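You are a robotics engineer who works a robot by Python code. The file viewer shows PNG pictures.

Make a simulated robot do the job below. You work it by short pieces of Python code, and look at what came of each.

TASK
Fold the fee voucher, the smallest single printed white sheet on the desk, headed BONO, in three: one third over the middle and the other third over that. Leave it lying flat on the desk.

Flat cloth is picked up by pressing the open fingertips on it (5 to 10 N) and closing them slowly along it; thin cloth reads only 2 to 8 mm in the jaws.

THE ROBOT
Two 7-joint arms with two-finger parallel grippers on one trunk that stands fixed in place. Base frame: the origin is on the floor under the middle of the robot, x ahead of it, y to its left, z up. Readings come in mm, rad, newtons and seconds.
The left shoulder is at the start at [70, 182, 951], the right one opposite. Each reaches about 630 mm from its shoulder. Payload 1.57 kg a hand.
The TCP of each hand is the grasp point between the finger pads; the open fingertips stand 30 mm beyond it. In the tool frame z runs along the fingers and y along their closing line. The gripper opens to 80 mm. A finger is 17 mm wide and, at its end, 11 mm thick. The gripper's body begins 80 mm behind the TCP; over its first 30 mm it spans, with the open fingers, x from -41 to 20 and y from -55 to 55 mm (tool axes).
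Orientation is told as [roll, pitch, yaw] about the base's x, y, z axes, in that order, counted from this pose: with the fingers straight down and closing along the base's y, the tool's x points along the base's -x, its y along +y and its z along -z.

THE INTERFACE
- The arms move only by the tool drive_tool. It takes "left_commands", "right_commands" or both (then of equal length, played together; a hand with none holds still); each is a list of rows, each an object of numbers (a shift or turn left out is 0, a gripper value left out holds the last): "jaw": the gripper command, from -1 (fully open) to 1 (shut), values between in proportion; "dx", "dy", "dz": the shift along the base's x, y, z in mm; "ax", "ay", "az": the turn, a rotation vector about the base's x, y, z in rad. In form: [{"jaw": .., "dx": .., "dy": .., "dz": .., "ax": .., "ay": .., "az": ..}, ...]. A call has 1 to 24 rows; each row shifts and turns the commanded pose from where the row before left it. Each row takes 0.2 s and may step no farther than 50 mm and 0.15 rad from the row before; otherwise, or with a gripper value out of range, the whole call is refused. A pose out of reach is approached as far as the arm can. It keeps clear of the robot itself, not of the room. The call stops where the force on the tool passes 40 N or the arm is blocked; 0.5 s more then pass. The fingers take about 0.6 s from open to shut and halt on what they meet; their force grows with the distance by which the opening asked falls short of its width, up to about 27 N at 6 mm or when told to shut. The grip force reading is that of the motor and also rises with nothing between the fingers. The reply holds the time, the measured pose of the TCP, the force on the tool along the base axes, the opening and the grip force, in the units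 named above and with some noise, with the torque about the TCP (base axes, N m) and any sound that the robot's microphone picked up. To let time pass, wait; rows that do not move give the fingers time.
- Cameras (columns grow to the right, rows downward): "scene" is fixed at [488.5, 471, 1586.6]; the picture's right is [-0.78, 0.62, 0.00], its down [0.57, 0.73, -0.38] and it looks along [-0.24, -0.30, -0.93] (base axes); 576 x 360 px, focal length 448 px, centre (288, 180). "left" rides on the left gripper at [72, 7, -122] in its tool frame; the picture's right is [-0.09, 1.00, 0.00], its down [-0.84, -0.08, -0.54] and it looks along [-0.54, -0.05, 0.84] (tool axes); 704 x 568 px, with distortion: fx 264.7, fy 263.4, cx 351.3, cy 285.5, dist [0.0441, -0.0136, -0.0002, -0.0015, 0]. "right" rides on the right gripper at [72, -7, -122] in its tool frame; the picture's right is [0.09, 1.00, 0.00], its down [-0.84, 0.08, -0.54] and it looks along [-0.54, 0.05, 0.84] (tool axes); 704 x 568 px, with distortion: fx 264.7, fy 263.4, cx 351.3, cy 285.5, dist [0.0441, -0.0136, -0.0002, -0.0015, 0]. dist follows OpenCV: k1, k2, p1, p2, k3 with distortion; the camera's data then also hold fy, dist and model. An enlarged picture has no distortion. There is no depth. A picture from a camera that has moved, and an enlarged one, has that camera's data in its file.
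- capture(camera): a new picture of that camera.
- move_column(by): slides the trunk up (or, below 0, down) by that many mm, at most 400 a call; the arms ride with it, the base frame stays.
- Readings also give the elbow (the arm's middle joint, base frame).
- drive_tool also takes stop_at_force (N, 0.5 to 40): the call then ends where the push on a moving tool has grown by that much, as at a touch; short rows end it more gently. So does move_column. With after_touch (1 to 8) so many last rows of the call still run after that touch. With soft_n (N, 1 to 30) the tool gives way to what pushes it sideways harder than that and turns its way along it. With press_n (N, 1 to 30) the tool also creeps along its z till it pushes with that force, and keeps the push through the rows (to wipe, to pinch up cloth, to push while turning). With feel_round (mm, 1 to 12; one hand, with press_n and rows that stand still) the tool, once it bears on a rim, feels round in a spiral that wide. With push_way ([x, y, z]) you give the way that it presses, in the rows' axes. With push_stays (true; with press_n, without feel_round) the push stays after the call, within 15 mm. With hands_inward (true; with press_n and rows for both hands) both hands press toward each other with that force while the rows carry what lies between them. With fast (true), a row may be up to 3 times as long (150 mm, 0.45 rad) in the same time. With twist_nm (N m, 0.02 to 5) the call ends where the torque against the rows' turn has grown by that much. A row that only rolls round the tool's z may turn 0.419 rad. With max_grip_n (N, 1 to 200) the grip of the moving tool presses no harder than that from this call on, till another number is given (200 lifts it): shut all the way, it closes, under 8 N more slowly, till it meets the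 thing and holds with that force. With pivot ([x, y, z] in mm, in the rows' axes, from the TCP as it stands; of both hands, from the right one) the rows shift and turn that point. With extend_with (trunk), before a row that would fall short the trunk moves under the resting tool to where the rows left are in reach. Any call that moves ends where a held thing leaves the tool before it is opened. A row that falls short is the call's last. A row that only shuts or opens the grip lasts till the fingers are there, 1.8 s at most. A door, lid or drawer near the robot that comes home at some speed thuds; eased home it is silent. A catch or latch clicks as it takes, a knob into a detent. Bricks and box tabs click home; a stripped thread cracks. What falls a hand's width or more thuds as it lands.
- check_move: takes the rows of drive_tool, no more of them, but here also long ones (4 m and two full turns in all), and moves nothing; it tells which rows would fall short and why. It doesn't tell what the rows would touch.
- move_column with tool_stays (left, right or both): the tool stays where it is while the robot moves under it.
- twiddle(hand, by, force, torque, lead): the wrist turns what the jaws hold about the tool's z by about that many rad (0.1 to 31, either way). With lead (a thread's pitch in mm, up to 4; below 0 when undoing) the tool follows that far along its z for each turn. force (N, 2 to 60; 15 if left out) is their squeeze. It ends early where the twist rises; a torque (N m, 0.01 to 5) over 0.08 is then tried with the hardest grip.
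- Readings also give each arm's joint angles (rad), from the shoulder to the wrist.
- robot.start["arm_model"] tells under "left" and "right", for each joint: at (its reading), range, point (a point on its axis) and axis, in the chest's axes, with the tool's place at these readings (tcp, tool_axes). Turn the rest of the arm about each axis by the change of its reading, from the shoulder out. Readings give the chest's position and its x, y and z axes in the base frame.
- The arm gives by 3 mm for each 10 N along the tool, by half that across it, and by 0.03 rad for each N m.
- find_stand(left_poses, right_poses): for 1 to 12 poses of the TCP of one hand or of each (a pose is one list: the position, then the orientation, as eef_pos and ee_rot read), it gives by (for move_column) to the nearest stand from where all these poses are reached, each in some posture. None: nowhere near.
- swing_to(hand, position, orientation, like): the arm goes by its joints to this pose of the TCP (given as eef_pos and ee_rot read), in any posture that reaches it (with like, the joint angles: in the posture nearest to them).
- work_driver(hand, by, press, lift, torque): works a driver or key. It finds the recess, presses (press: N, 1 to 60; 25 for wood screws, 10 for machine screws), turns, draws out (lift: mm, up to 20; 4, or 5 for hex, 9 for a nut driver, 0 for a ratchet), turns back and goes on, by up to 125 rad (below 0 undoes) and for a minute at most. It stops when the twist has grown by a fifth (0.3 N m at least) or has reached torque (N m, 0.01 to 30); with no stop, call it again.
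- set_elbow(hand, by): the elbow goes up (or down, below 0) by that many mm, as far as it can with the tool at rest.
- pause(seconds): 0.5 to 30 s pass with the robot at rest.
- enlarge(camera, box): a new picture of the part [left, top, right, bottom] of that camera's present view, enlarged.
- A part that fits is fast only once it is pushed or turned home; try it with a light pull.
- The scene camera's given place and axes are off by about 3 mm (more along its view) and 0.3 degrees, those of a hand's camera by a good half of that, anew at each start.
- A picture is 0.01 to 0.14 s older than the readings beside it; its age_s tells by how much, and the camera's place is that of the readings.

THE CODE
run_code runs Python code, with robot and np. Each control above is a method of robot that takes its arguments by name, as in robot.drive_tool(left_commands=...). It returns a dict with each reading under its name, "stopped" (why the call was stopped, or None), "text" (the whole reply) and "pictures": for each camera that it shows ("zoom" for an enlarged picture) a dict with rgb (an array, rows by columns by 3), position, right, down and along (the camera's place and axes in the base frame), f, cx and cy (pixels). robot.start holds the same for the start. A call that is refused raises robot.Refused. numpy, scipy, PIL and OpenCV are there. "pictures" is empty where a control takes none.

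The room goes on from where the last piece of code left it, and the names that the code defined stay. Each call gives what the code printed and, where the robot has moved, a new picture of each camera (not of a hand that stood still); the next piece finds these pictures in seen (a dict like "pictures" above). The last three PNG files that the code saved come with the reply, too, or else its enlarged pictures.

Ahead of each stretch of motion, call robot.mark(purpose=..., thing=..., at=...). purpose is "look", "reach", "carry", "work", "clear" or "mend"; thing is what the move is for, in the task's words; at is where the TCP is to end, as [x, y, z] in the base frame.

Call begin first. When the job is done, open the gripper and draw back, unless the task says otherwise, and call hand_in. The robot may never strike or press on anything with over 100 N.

Request:
begin()

```text
The code runs in /workdir/runs/start0.
time_s: 0.0
left_eef_pos: [263.8, 299.2, 988.8]
left_ee_rot: [-0.003, 0.001, 0.001]
left_wrist_force: [-0.6, 0.6, -0.3]
left_moment: [0.02, 0.01, -0.01]
left_opening: 80.1
left_gripper_force: 0.0
left_joint angles: [0.026, 2.316, 0.468, 1.527, 2.37, -1.963, 0.3]
left_elbow: [85.6, 336.5, 1106.2]
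right_eef_pos: [223.9, 39.2, 992.0]
right_ee_rot: [-0.002, 0.001, 0.001]
right_wrist_force: [0.0, -0.2, -0.5]
right_moment: [0.0, 0.01, -0.03]
right_opening: 80.0
right_gripper_force: 0.0
right_joint angles: [2.32, -0.103, -1.173, 1.244, -0.888, 2.009, -1.48]
right_elbow: [219.8, -136.0, 1105.1]
trunk travel left (down, up): [-588.0, 352.0]
chest position: [1.4, 1.8, 951.6]
chest axes: [[1.0, -0.0002, -0.0015], [0.0002, 1.0, -0.0018], [0.0015, 0.0018, 1.0]]
at 0 s; pictures: scene, right, left
```

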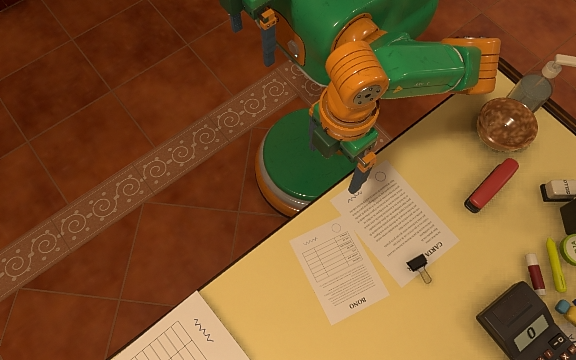

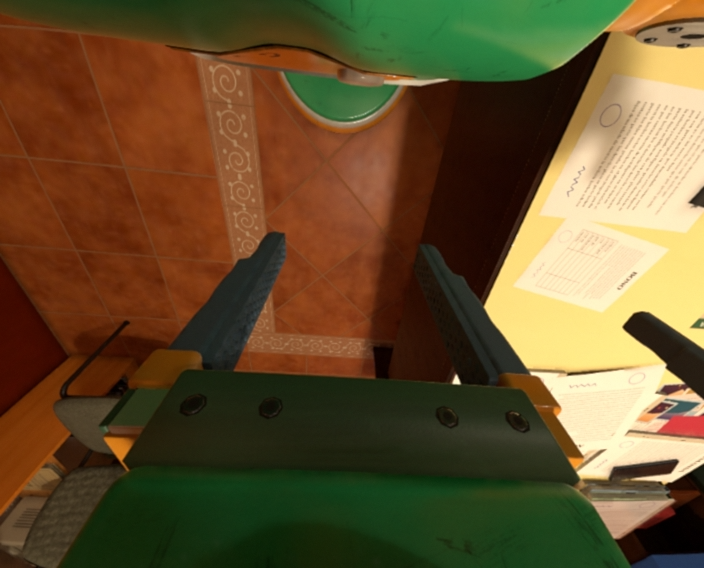

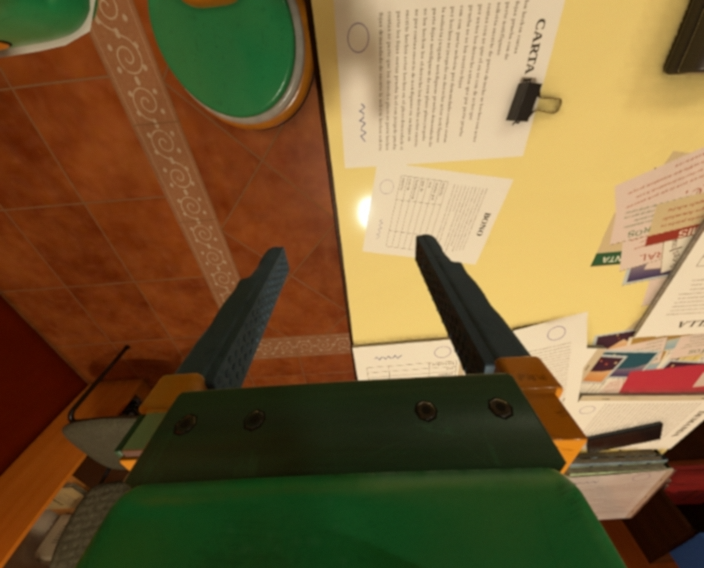

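```python
import json
print(robot.start.keys())
for k,v in robot.start['pictures'].items():
    print(k,{a:(b if a!='rgb' else b.shape) for a,b in v.items()})
print(json.dumps(robot.start['arm_model'],default=lambda o:np.array(o).tolist()))
z=robot.enlarge(camera='scene',box=[270,195,420,345])
zs=z['pictures']['zoom']
print({a:(b if a!='rgb' else b.shape) for a,b in zs.items()})
z=robot.enlarge(camera='left',box=[320,120,540,300])
zl=z['pictures']['zoom']
print({a:(b if a!='rgb' else b.shape) for a,b in zl.items()})
z=robot.enlarge(camera='right',box=[480,180,700,350])
zr=z['pictures']['zoom']
print({a:(b if a!='rgb' else b.shape) for a,b in zr.items()})
```

```text
dict_keys(['stopped', 'text', 'time_s', 'left_eef_pos', 'left_ee_rot', 'left_wrist_force', 'left_moment', 'left_opening', 'left_gripper_force', 'left_joint angles', 'left_elbow', 'right_eef_pos', 'right_ee_rot', 'right_wrist_force', 'right_moment', 'right_opening', 'right_gripper_force', 'right_joint angles', 'right_elbow', 'trunk travel left (down, up)', 'chest position', 'chest axes', 'pictures', 'arm_model'])
scene {'position': array([ 488.5,  471. , 1586.6]), 'right': array([-0.7841,  0.6206,  0.    ]), 'down': array([ 0.5742,  0.7254, -0.3796]), 'along': array([-0.2356, -0.2977, -0.9251]), 'f': 447.5, 'cx': 288.0, 'cy': 180.0, 'age_s': 0.043, 'rgb': (360, 576, 3)}
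right {'position': array([ 153.5,   33.2, 1115.2]), 'right': array([-0.0924,  0.9957, -0.002 ]), 'down': array([0.8381, 0.0789, 0.5399]), 'along': array([ 0.5378,  0.0482, -0.8418]), 'f': 264.7, 'cx': 351.3, 'cy': 285.5, 'fy': 263.4, 'dist': array([ 0.0441, -0.0136, -0.0002, -0.0015,  0.    ]), 'model': 'radial', 'age_s': 0.038, 'rgb': (568, 704, 3)}
left {'position': array([ 192.2,  304.8, 1110. ]), 'right': array([ 0.0944,  0.9956, -0.003 ]), 'down': array([ 0.8373, -0.0778,  0.5412]), 'along': array([ 0.5386, -0.0536, -0.8408]), 'f': 264.7, 'cx': 351.3, 'cy': 285.5, 'fy': 263.4, 'dist': array([ 0.0441, -0.0136, -0.0002, -0.0015,  0.    ]), 'model': 'radial', 'age_s': 0.018, 'rgb': (568, 704, 3)}
{"left": {"at": [0.02583, 2.31675, 0.46845, 1.52751, 2.37033, -1.96384, 0.30072], "range": [[-1.15192, 2.96706], [-0.40143, 2.56563], [-2.56563, 2.56563], [0.03491, 2.51327], [-2.86234, 2.86234], [-2.00713, 2.00713], [-3.00197, 3.00197]], "point": [[68.6, 128.1, 0.1], [68.6, 180.3, 0.2], [67.4, 228.4, 44.8], [84.3, 333.6, 156.6], [139.9, 332.5, 196.3], [260.7, 294.8, 249.0], [260.8, 295.0, 194.0]], "axis": [[0.0, -1.0, -0.0018], [0.9996, 0.0, 0.0273], [0.0185, -0.7332, -0.6798], [0.4692, 0.6067, -0.6417], [-0.8813, 0.275, -0.3844], [-0.2969, -0.9549, -0.0025], [-0.0022, -0.002, 1.0]], "slides": [false, false, false, false, false, false, false], "tcp": [261.1, 295.3, 39.0], "tool_axes": [[-1.0, 0.0007, -0.0022], [0.0006, 1.0, 0.002], [0.0022, 0.002, -1.0]]}, "right": {"at": [2.31937, -0.10245, -1.17304, 1.24442, -0.88837, 2.0094, -1.48021], "range": [[-1.15192, 2.96706], [-0.40143, 2.56563], [-2.56563, 2.56563], [0.03491, 2.51327], [-2.86234, 2.86234], [-2.00713, 2.00713], [-3.00197, 3.00197]], "point": [[68.6, -131.5, -0.3], [68.6, -183.7, -0.4], [116.2, -177.1, 44.0], [220.1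, -141.1, 152.7], [232.6, -87.5, 193.0], [221.3, 36.0, 251.5], [221.4, 36.1, 196.5]], "axis": [[0.0, -1.0, -0.0018], [0.6818, 0.0013, -0.7316], [0.7277, 0.101, 0.6784], [-0.5996, -0.3866, 0.7008], [-0.0822, 0.9007, 0.4266], [-0.9959, -0.09, -0.0017], [0.0015, 0.0023, -1.0]], "slides": [false, false, false, false, false, false, false], "tcp": [221.6, 36.5, 41.5], "tool_axes": [[-1.0, 0.0004, -0.0015], [0.0004, 1.0, 0.0023], [0.0015, 0.0023, -1.0]]}}
{'position': array([ 488.5,  471. , 1586.6]), 'right': array([-0.7841,  0.6206,  0.    ]), 'down': array([ 0.5742,  0.7254, -0.3796]), 'along': array([-0.2356, -0.2977, -0.9251]), 'f': 1073.9, 'cx': 151.2, 'cy': -36.0, 'age_s': 0.043, 'rgb': (360, 576, 3)}
{'position': array([ 192.2,  304.8, 1110. ]), 'right': array([ 0.0944,  0.9956, -0.003 ]), 'down': array([ 0.8373, -0.0778,  0.5412]), 'along': array([ 0.5386, -0.0536, -0.8408]), 'f': 845.8, 'cx': 104.9, 'cy': 522.9, 'age_s': 0.018, 'rgb': (570, 704, 3)}
{'position': array([ 153.5,   33.2, 1115.2]), 'right': array([-0.0924,  0.9957, -0.002 ]), 'down': array([0.8381, 0.0789, 0.5399]), 'along': array([ 0.5378,  0.0482, -0.8418]), 'f': 881.0, 'cx': -423.3, 'cy': 351.9, 'age_s': 0.038, 'rgb': (570, 704, 3)}
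at 0 s; pictures: 002_zoom.png, 003_zoom.png, 004_zoom.png
```

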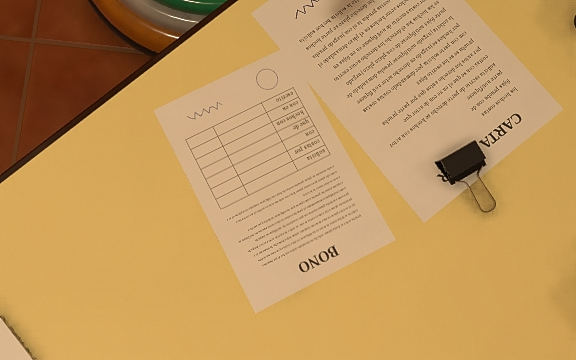

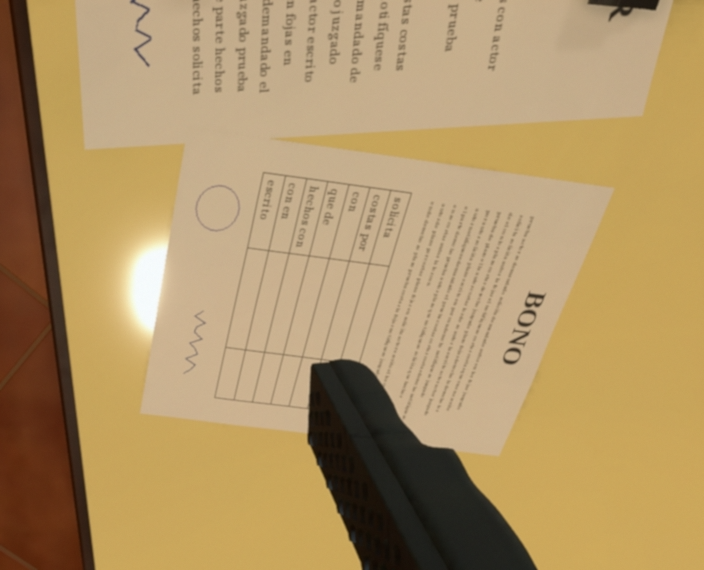

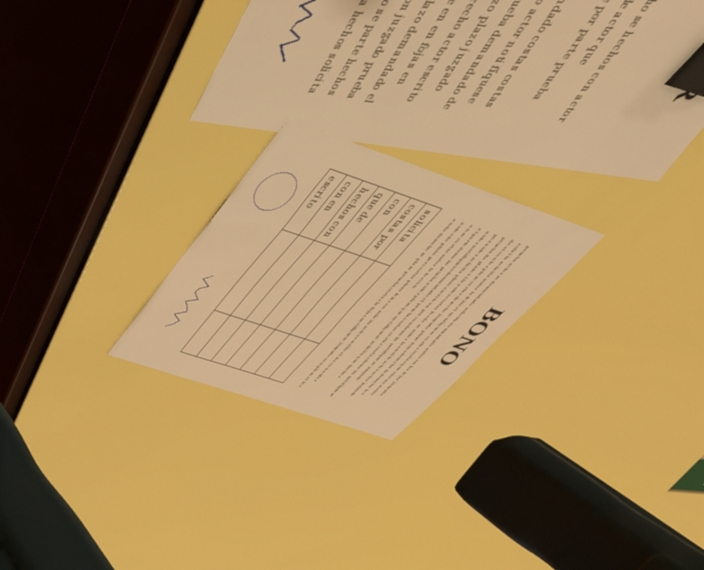

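```python
import cv2
from PIL import Image
np.set_printoptions(precision=2,suppress=True)
def ray(c,u,v):
    if 'dist' in c and c.get('dist') is not None:
        K=np.array([[c['f'],0,c['cx']],[0,c.get('fy',c['f']),c['cy']],[0,0,1.]])
        p=cv2.undistortPoints(np.array([[[u,v]]],float),K,np.array(c['dist'],float))[0,0]
        x,y=p
    else:
        x=(u-c['cx'])/c['f'];y=(v-c['cy'])/c.get('fy',c['f'])
    d=np.array(c['along'])+x*np.array(c['right'])+y*np.array(c['down'])
    return np.array(c['position'],float),d/np.linalg.norm(d)
def tri(*obs):
    A=np.zeros((3,3));b=np.zeros(3);rs=[]
    for c,u,v in obs:
        o,d=ray(c,u,v);M=np.eye(3)-np.outer(d,d);A+=M;b+=M@o;rs.append((o,M))
    p=np.linalg.solve(A,b)
    return p,[round(float(np.linalg.norm(M@(p-o))),1) for o,M in rs]
def onz(c,u,v,z):
    o,d=ray(c,u,v);return o+d*(z-o[2])/d[2]
def proj(c,P):
    P=np.atleast_2d(np.array(P,float))-np.array(c['position'])
    X=np.stack([P@np.array(c['right']),P@np.array(c['down']),P@np.array(c['along'])],1)
    K=np.array([[c['f'],0,c['cx']],[0,c.get('fy',c['f']),c['cy']],[0,0,1.]])
    d=np.array(c['dist'],float) if c.get('dist') is not None else np.zeros(5)
    return cv2.projectPoints(X,np.zeros(3),np.zeros(3),K,d)[0][:,0]
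obs={'A':[(154,107),(140,413),(107,353)],'B':[(256,313),(499,456),(392,439)],'C':[(396,239),(614,188),(605,235)],
'L1':[(251,13),(85,149),(190,119)],'L2':[(425,222),(643,116),(659,181)]}
P={}
for k,o in obs.items():
    p,e=tri(*[(c,*uv) for c,uv in zip((zs,zl,zr),o)]);P[k]=p
    print(k,p,e, tri((zl,*o[1]),(zr,*o[2])))
print(np.linalg.norm(P['A']-P['B']),np.linalg.norm(P['C']-P['B']))
for k in ('scene','left','right'):
    im=robot.start['pictures'][k]['rgb']
    Image.fromarray(im).resize((im.shape[1]*2,im.shape[0]*2),Image.LANCZOS).save(k+'_big.png')
```

```text
A [354.24 303.14 766.19] [1.3, 1.7, 1.3] (array([356.4 , 304.07, 763.14]), [0.8, 0.8])
B [391.69 468.31 764.47] [2.3, 2.2, 0.9] (array([392.18, 467.08, 764.86]), [1.2, 1.2])
C [275.92 493.5  765.09] [2.5, 2.5, 1.0] (array([277.2 , 493.6 , 763.93]), [1.4, 1.4])
L1 [243.66 290.54 764.57] [1.3, 1.8, 1.0] (array([244.74, 291.2 , 762.13]), [1.0, 1.0])
L2 [250.61 497.98 765.45] [2.7, 2.8, 1.2] (array([252.13, 498.84, 763.42]), [1.6, 1.6])
169.36890491964488 118.48731897715004
at 0 s; pictures: scene_big.png, left_big.png, right_big.png
```

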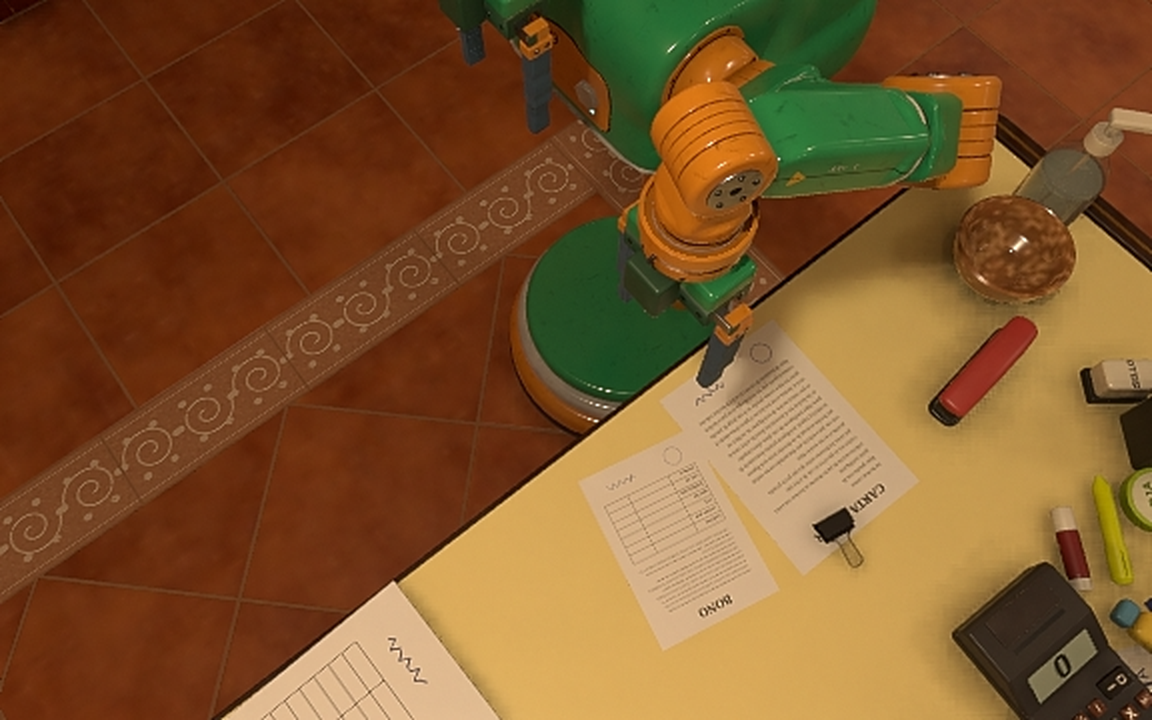

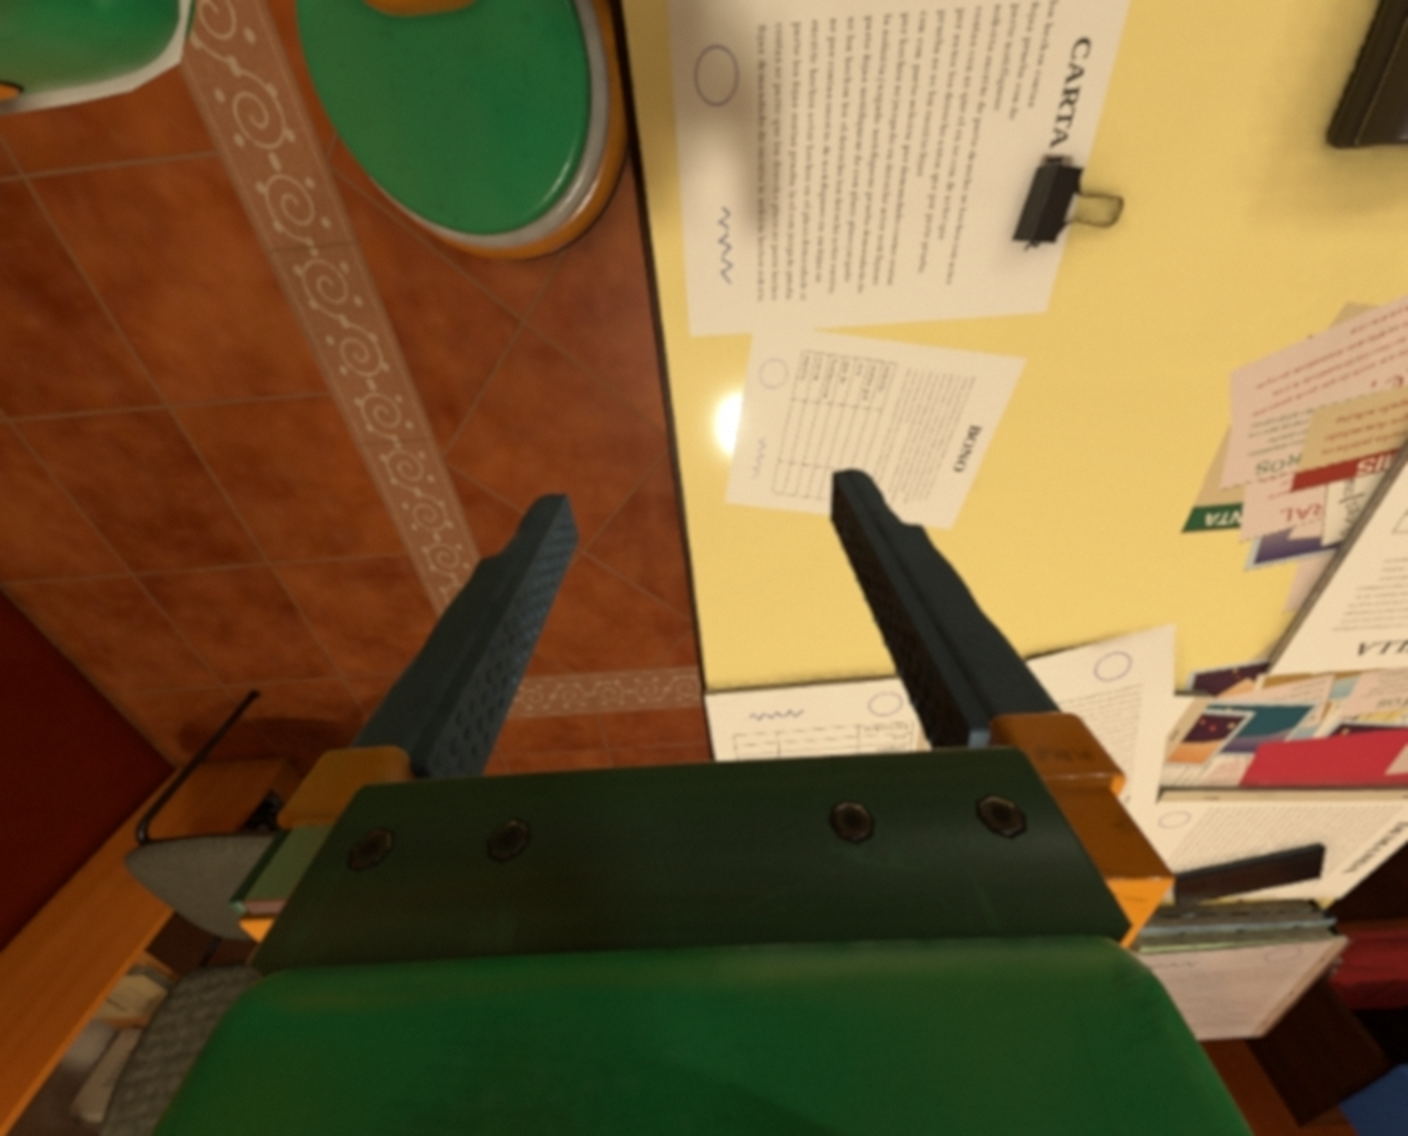

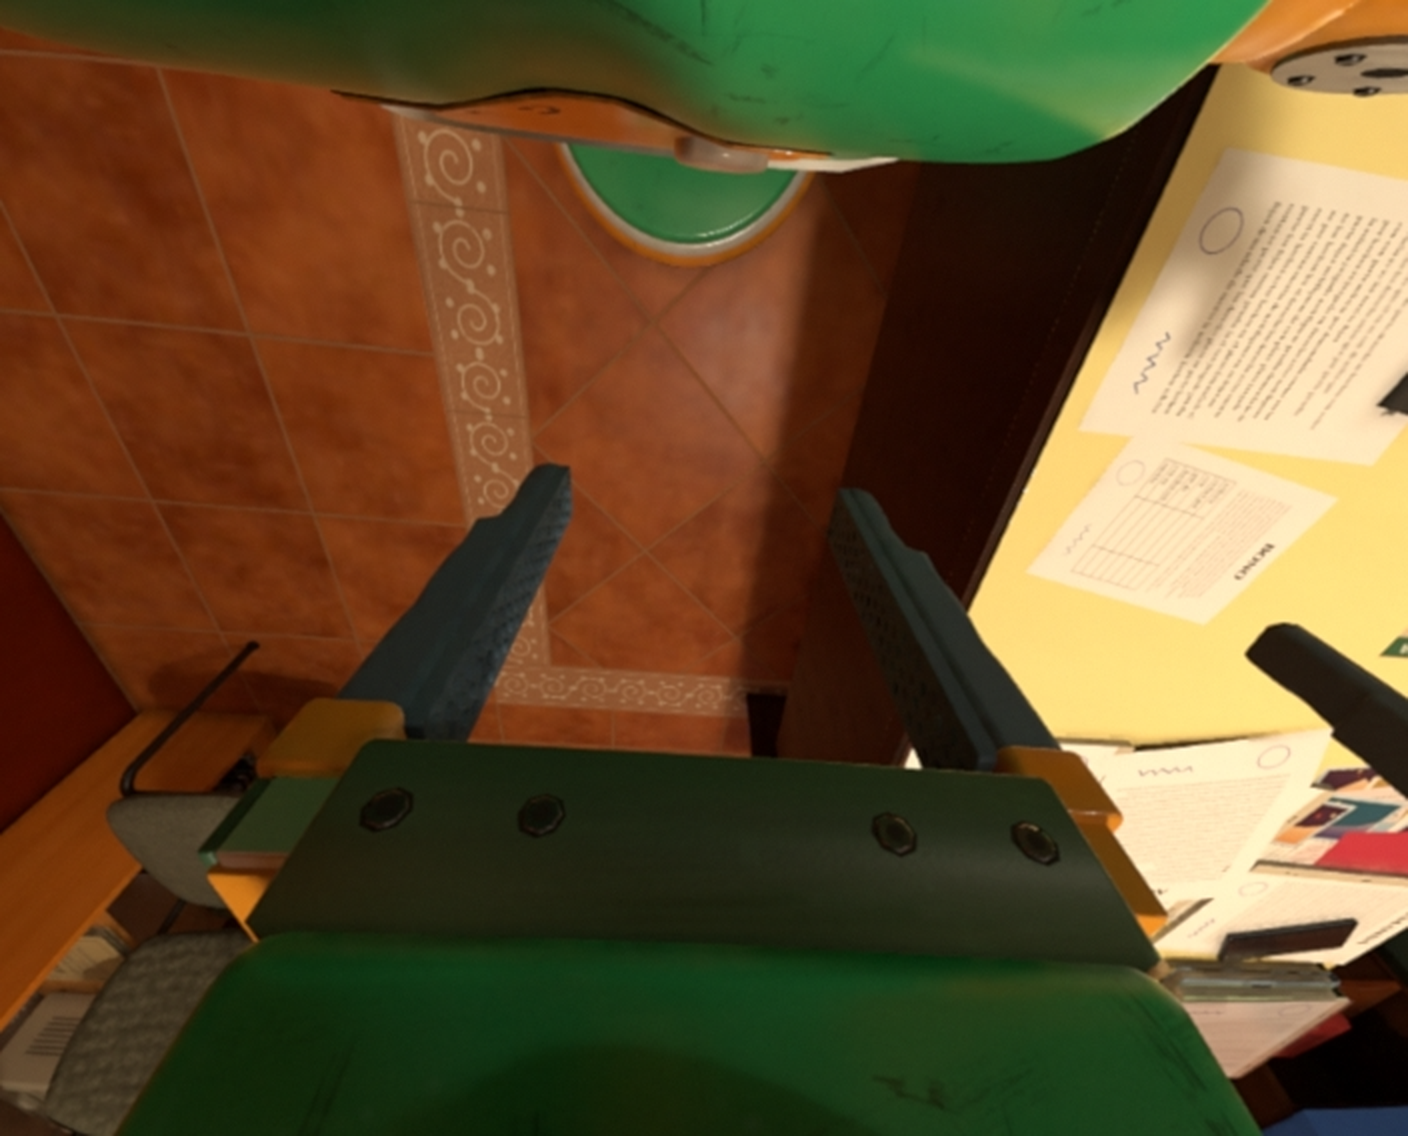

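```python
ZD=765.
def topview(c,x0,x1,y0,y1,z=ZD,s=2.,name=None,grid=50):
    # picture: right = +x, up = +y
    xs=np.arange(x0,x1,1/s);ys=np.arange(y1,y0,-1/s)
    X,Y=np.meshgrid(xs,ys)
    Pw=np.stack([X.ravel(),Y.ravel(),np.full(X.size,z)],1)
    uv=proj(c,Pw).astype(np.float32)
    beh=((Pw-np.array(c['position']))@np.array(c['along']))<=0
    uv[beh]=-10
    uv=uv.reshape(*X.shape,2)
    im=cv2.remap(np.ascontiguousarray(c['rgb']),uv[...,0],uv[...,1],cv2.INTER_CUBIC)
    if grid:
        ov=im.copy()
        for x in range(int(np.ceil(x0/grid)*grid),int(x1),grid):
            cv2.line(ov,(int((x-x0)*s),0),(int((x-x0)*s),im.shape[0]),(0,120,255),1)
        for y in range(int(np.ceil(y0/grid)*grid),int(y1),grid):
            cv2.line(ov,(0,int((y1-y)*s)),(im.shape[1],int((y1-y)*s)),(0,120,255),1)
        im=cv2.addWeighted(im,0.65,ov,0.35,0)
        for x in range(int(np.ceil(x0/grid)*grid),int(x1),grid):
            cv2.putText(im,str(x),(int((x-x0)*s)+2,12),0,0.4,(0,0,255),1)
        for y in range(int(np.ceil(y0/grid)*grid),int(y1),grid):
            cv2.putText(im,str(y),(2,int((y1-y)*s)-2),0,0.4,(0,0,255),1)
    if name: Image.fromarray(im).save(name)
    return im
topview(robot.start['pictures']['scene'],-200,750,150,850,s=1.2,name='a.png')
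topview(robot.start['pictures']['left'],50,900,150,900,s=1.2,name='b.png')
z=robot.enlarge(camera='scene',box=[305,190,375,235])
Image.fromarray(z['pictures']['zoom']['rgb']).resize((1152,720),Image.LANCZOS).save('c.png')
```

```text
at 0 s; pictures: a.png, b.png, c.png
```

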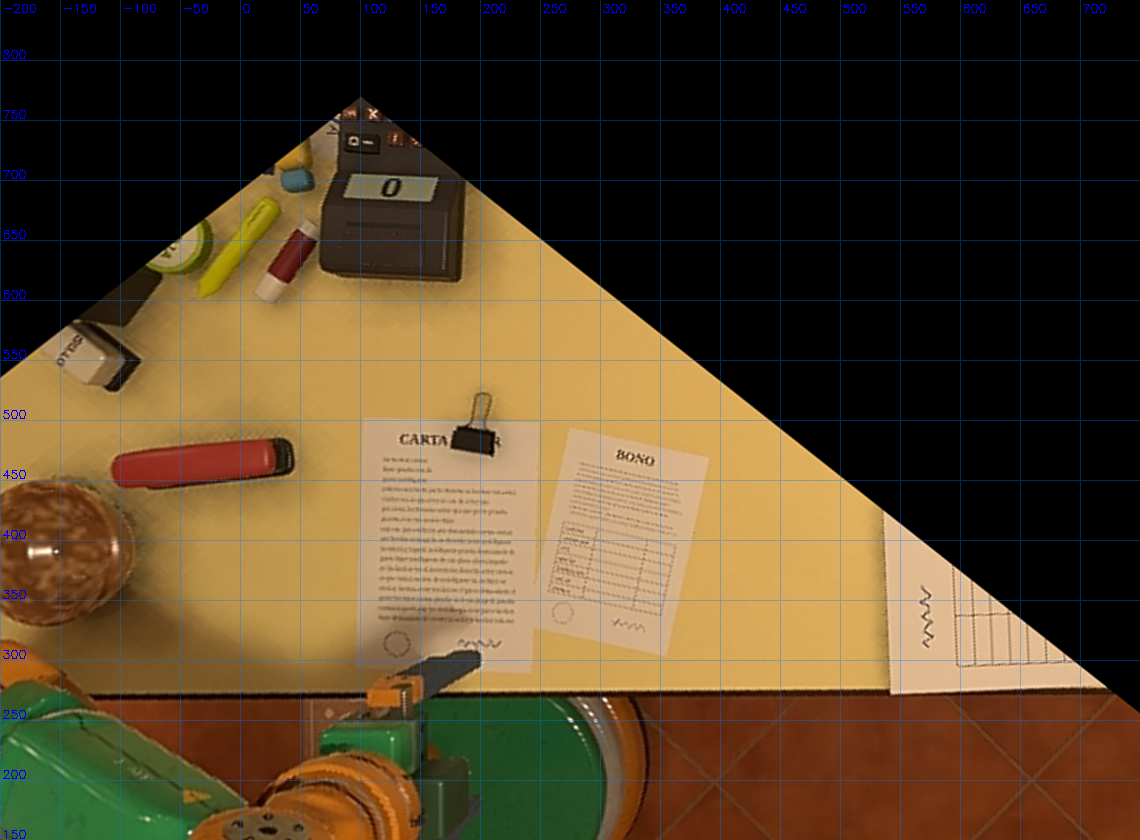

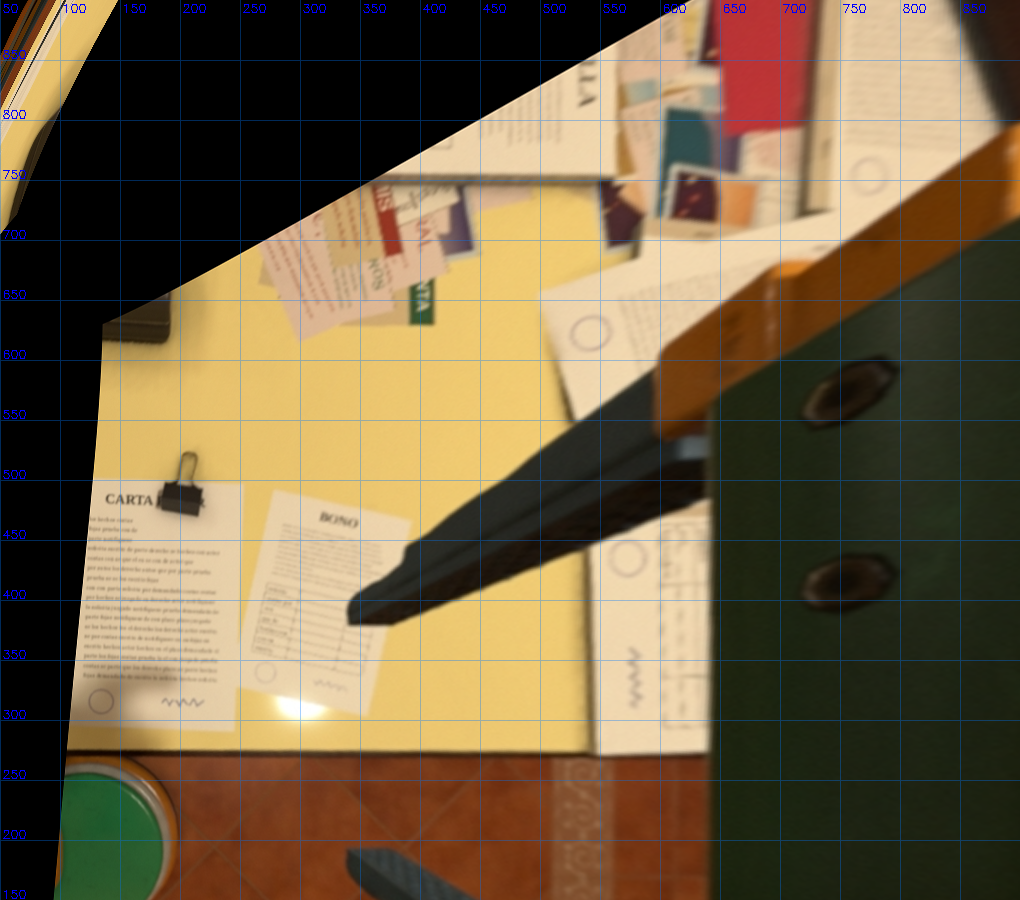

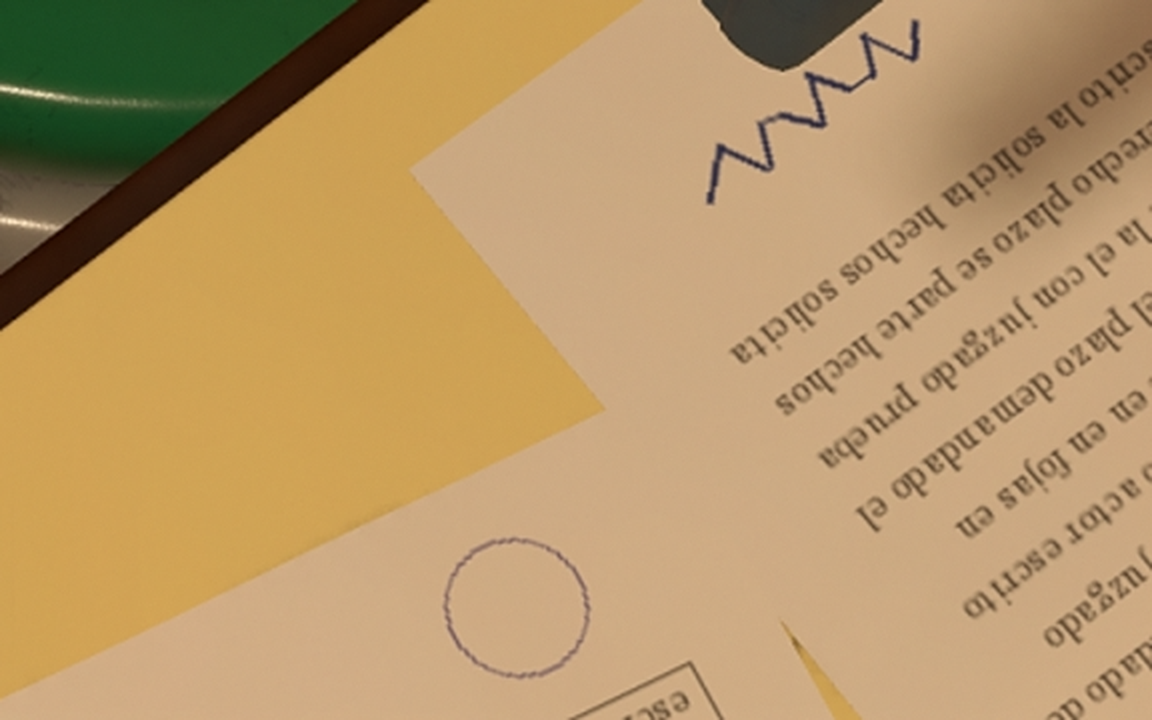

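```python
z1=robot.enlarge(camera='right',box=[500,205,618,300])['pictures']['zoom']
z2=robot.enlarge(camera='right',box=[560,225,678,320])['pictures']['zoom']
z3=robot.enlarge(camera='left',box=[345,150,463,260])['pictures']['zoom']
def enh(im,lo=2,hi=98):
    im=im.astype(np.float32)
    g=cv2.GaussianBlur(im,(0,0),1.0)
    return g
for n,z in zip('abc',(z1,z2,z3)):
    Image.fromarray(z['rgb']).resize((1408,1140),Image.LANCZOS).save(n+'.png')
```

```text
at 0 s; pictures: a.png, b.png, c.png
```

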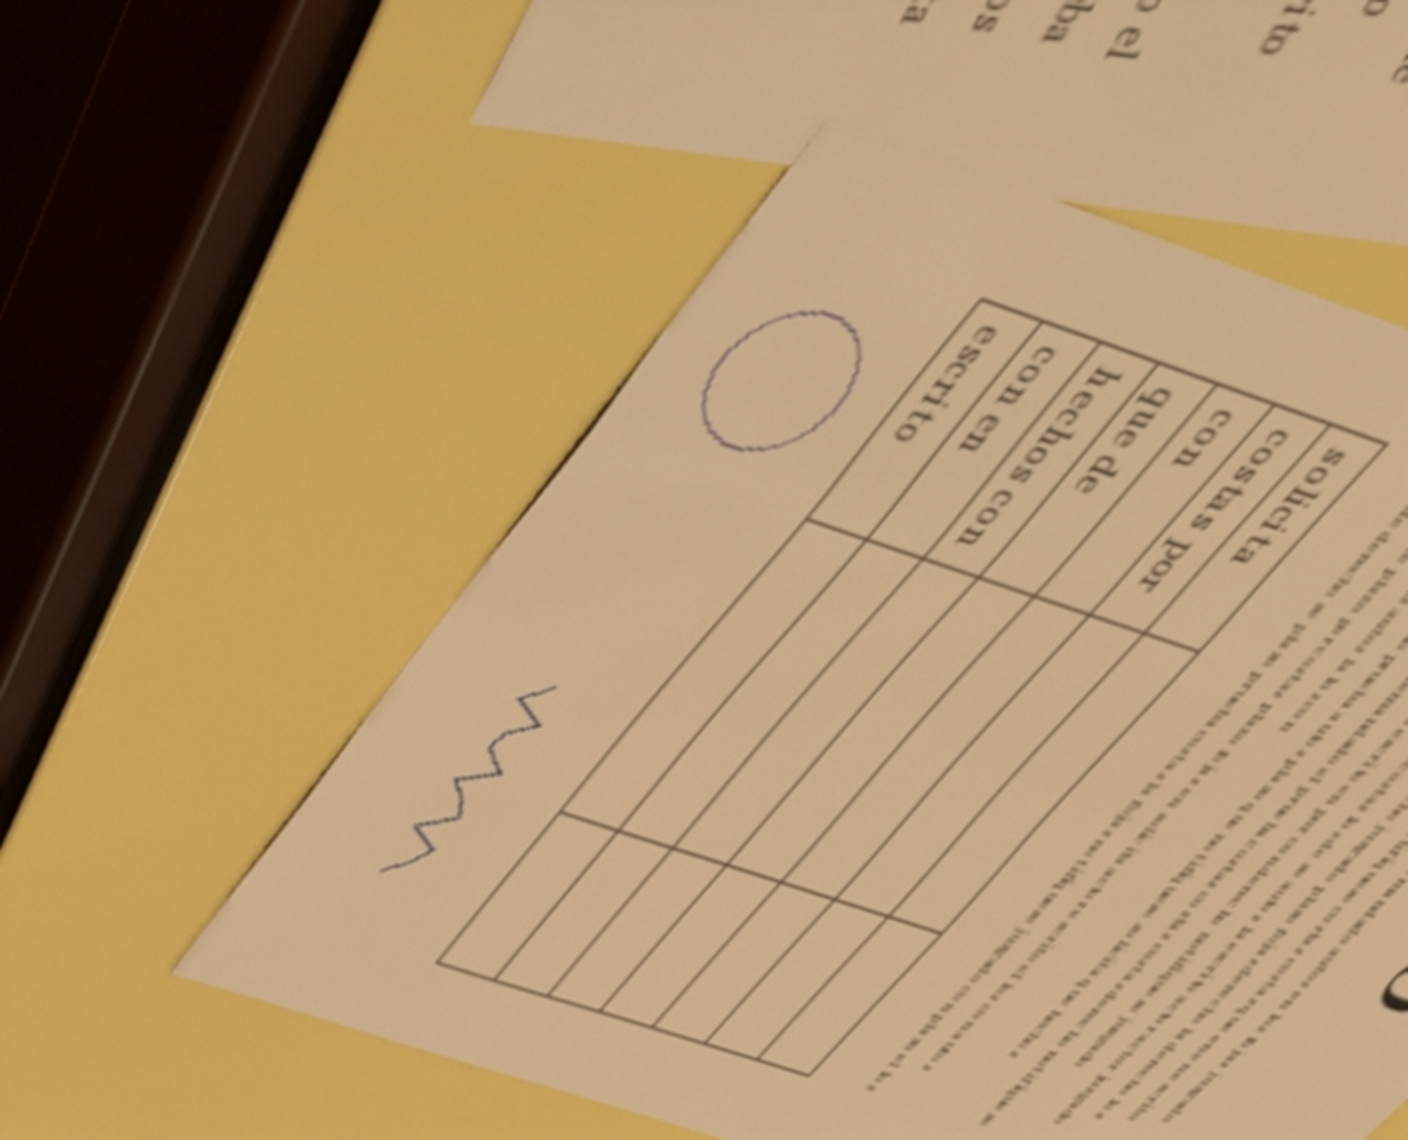

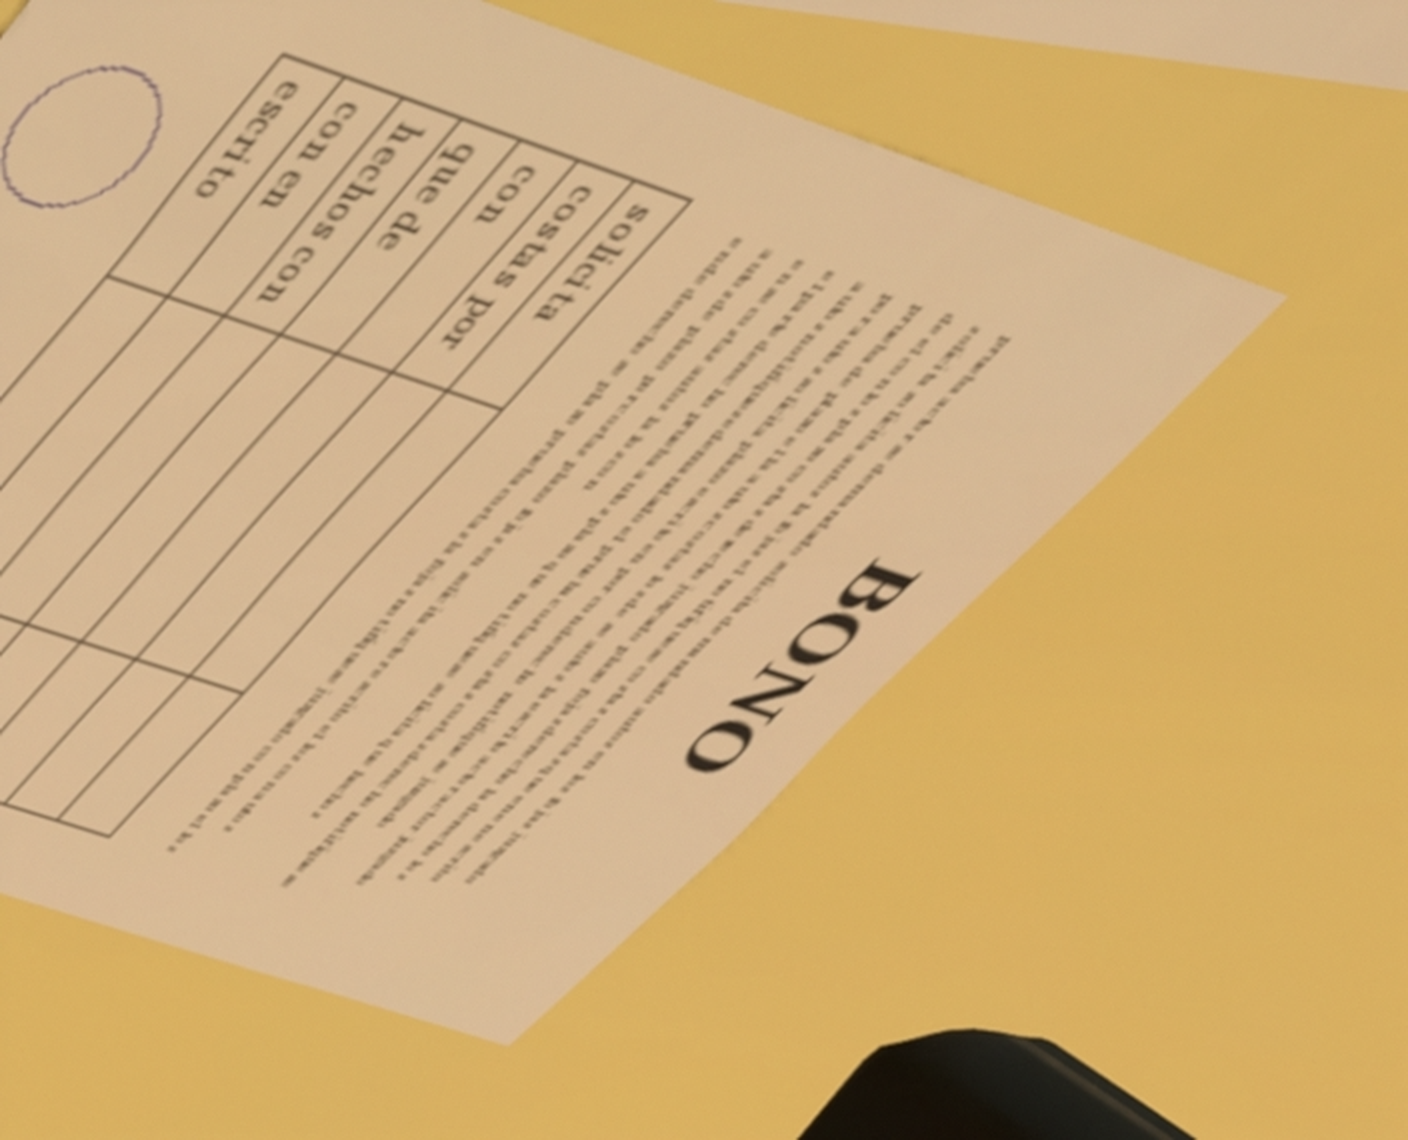

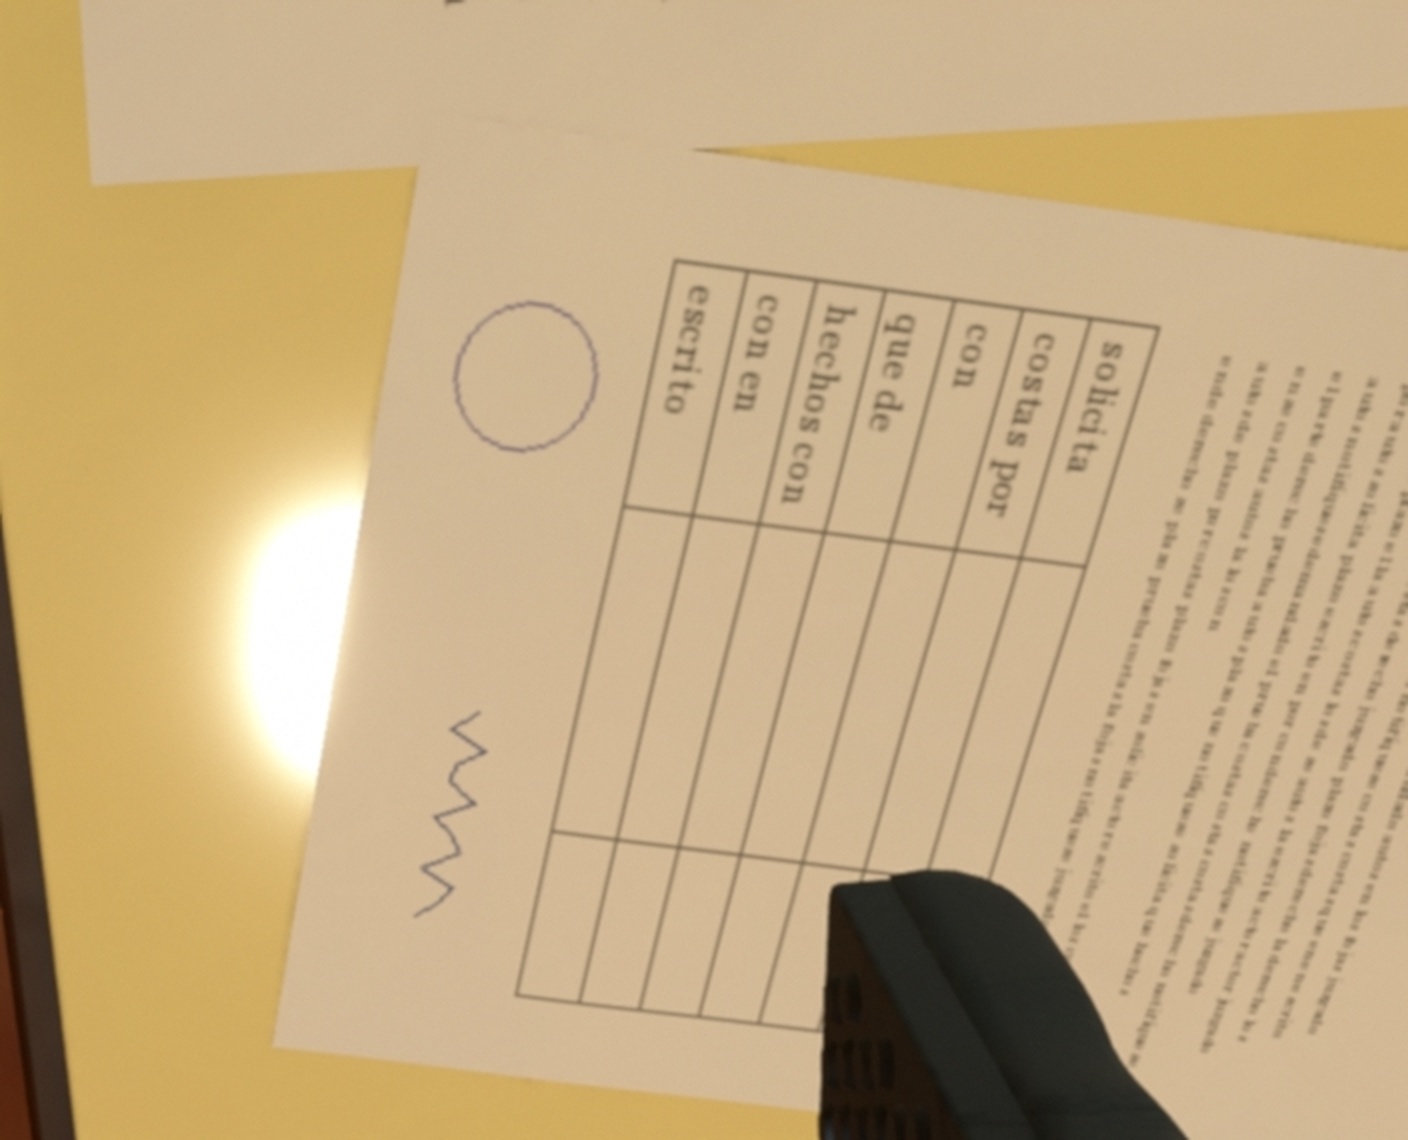

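```python
from scipy.ndimage import map_coordinates, gaussian_filter
def trace(c,P0,P1,z=ZD,n=120,w=6.):
    # paper/desk border by blue/red ratio; returns world points on plane z
    im=c['rgb'].astype(float); g=gaussian_filter(im[...,2],0.8)
    P0=np.array(P0[:2],float);P1=np.array(P1[:2],float);d=(P1-P0);L=np.linalg.norm(d);d/=L;nn=np.array([-d[1],d[0]])
    out=[]
    for t in np.linspace(0,L,n):
        ss=np.arange(-w,w,0.05)
        Q=np.c_[P0+d*t+ss[:,None]*nn,np.full(len(ss),z)]
        uv=proj(c,Q)
        if uv.min()<1 or uv[:,0].max()>im.shape[1]-2 or uv[:,1].max()>im.shape[0]-2: continue
        v=map_coordinates(g,[uv[:,1],uv[:,0]],order=1)
        dv=np.abs(np.gradient(gaussian_filter(v,5)))
        i=dv.argmax()
        if abs(v[-1]-v[0])<15: continue
        out.append((t,ss[i]))
    return np.array(out)
A,B,C=P['A'],P['B'],P['C'];D=A+C-B
zs2=robot.enlarge(camera='scene',box=[282,210,396,330])['pictures']['zoom']
try:
    import matplotlib; matplotlib.use('Agg'); import matplotlib.pyplot as plt; HAVE=True
except Exception as e: HAVE=False; print(e)
img=np.full((900,1100,3),255,np.uint8)
for j,(nm,p,q) in enumerate([('DA',D,A),('AB',A,B),('BC',B,C),('CD',C,D)]):
    for c,col in ((z1,(255,0,0)),(z2,(0,160,0)),(zs2,(0,0,255)),(z3,(200,0,200))):
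        o=trace(c,p,q,n=170)
        if len(o)<20: continue
        k=np.polyfit(o[:,0],o[:,1],1)
        for _ in range(3):
            r=o[:,1]-np.polyval(k,o[:,0]);m=np.abs(r)<max(0.8,2*r.std());k=np.polyfit(o[m,0],o[m,1],1)
        r=o[:,1]-np.polyval(k,o[:,0])
        print(nm,col,k[0].round(4),k[1].round(2))
        for t,e in zip(o[:,0],r):
            if abs(e)<1.1: cv2.circle(img,(int(30+t*6),int(110+j*220-e*100)),2,col,-1)
    for t in range(0,171,10):
        cv2.line(img,(30+t*6,100+j*220),(30+t*6,120+j*220),(0,0,0),1);cv2.putText(img,str(t),(22+t*6,200+j*220),0,0.4,(0,0,0),1)
    cv2.putText(img,nm,(5,30+j*220),0,0.7,(0,0,0),1)
Image.fromarray(img).save('a.png')
t=topview(zs2,220,410,285,510,s=4,grid=0).astype(float)
g=gaussian_filter(cv2.dilate(t[...,0].astype(np.uint8),np.ones((7,7),np.uint8)).astype(float),4)
m=np.median(g[300:600,250:500])
Image.fromarray(np.clip((g-m)*20+128,0,255).astype(np.uint8)).save('b.png')
```

```text
No module named 'matplotlib'
DA (255, 0, 0) -0.0034 0.25
DA (0, 0, 255) 0.0001 1.31
DA (200, 0, 200) -0.0088 2.27
AB (255, 0, 0) 0.0055 -0.75
AB (0, 160, 0) 0.0069 -0.87
AB (0, 0, 255) 0.0075 -0.12
AB (200, 0, 200) -0.0006 -1.91
BC (0, 160, 0) 0.0024 1.18
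BC (0, 0, 255) -0.0001 -0.99
CD (0, 160, 0) 0.0057 -0.41
CD (0, 0, 255) 0.008 -1.87
CD (200, 0, 200) -0.0025 2.49
at 0 s; pictures: a.png, b.png
```

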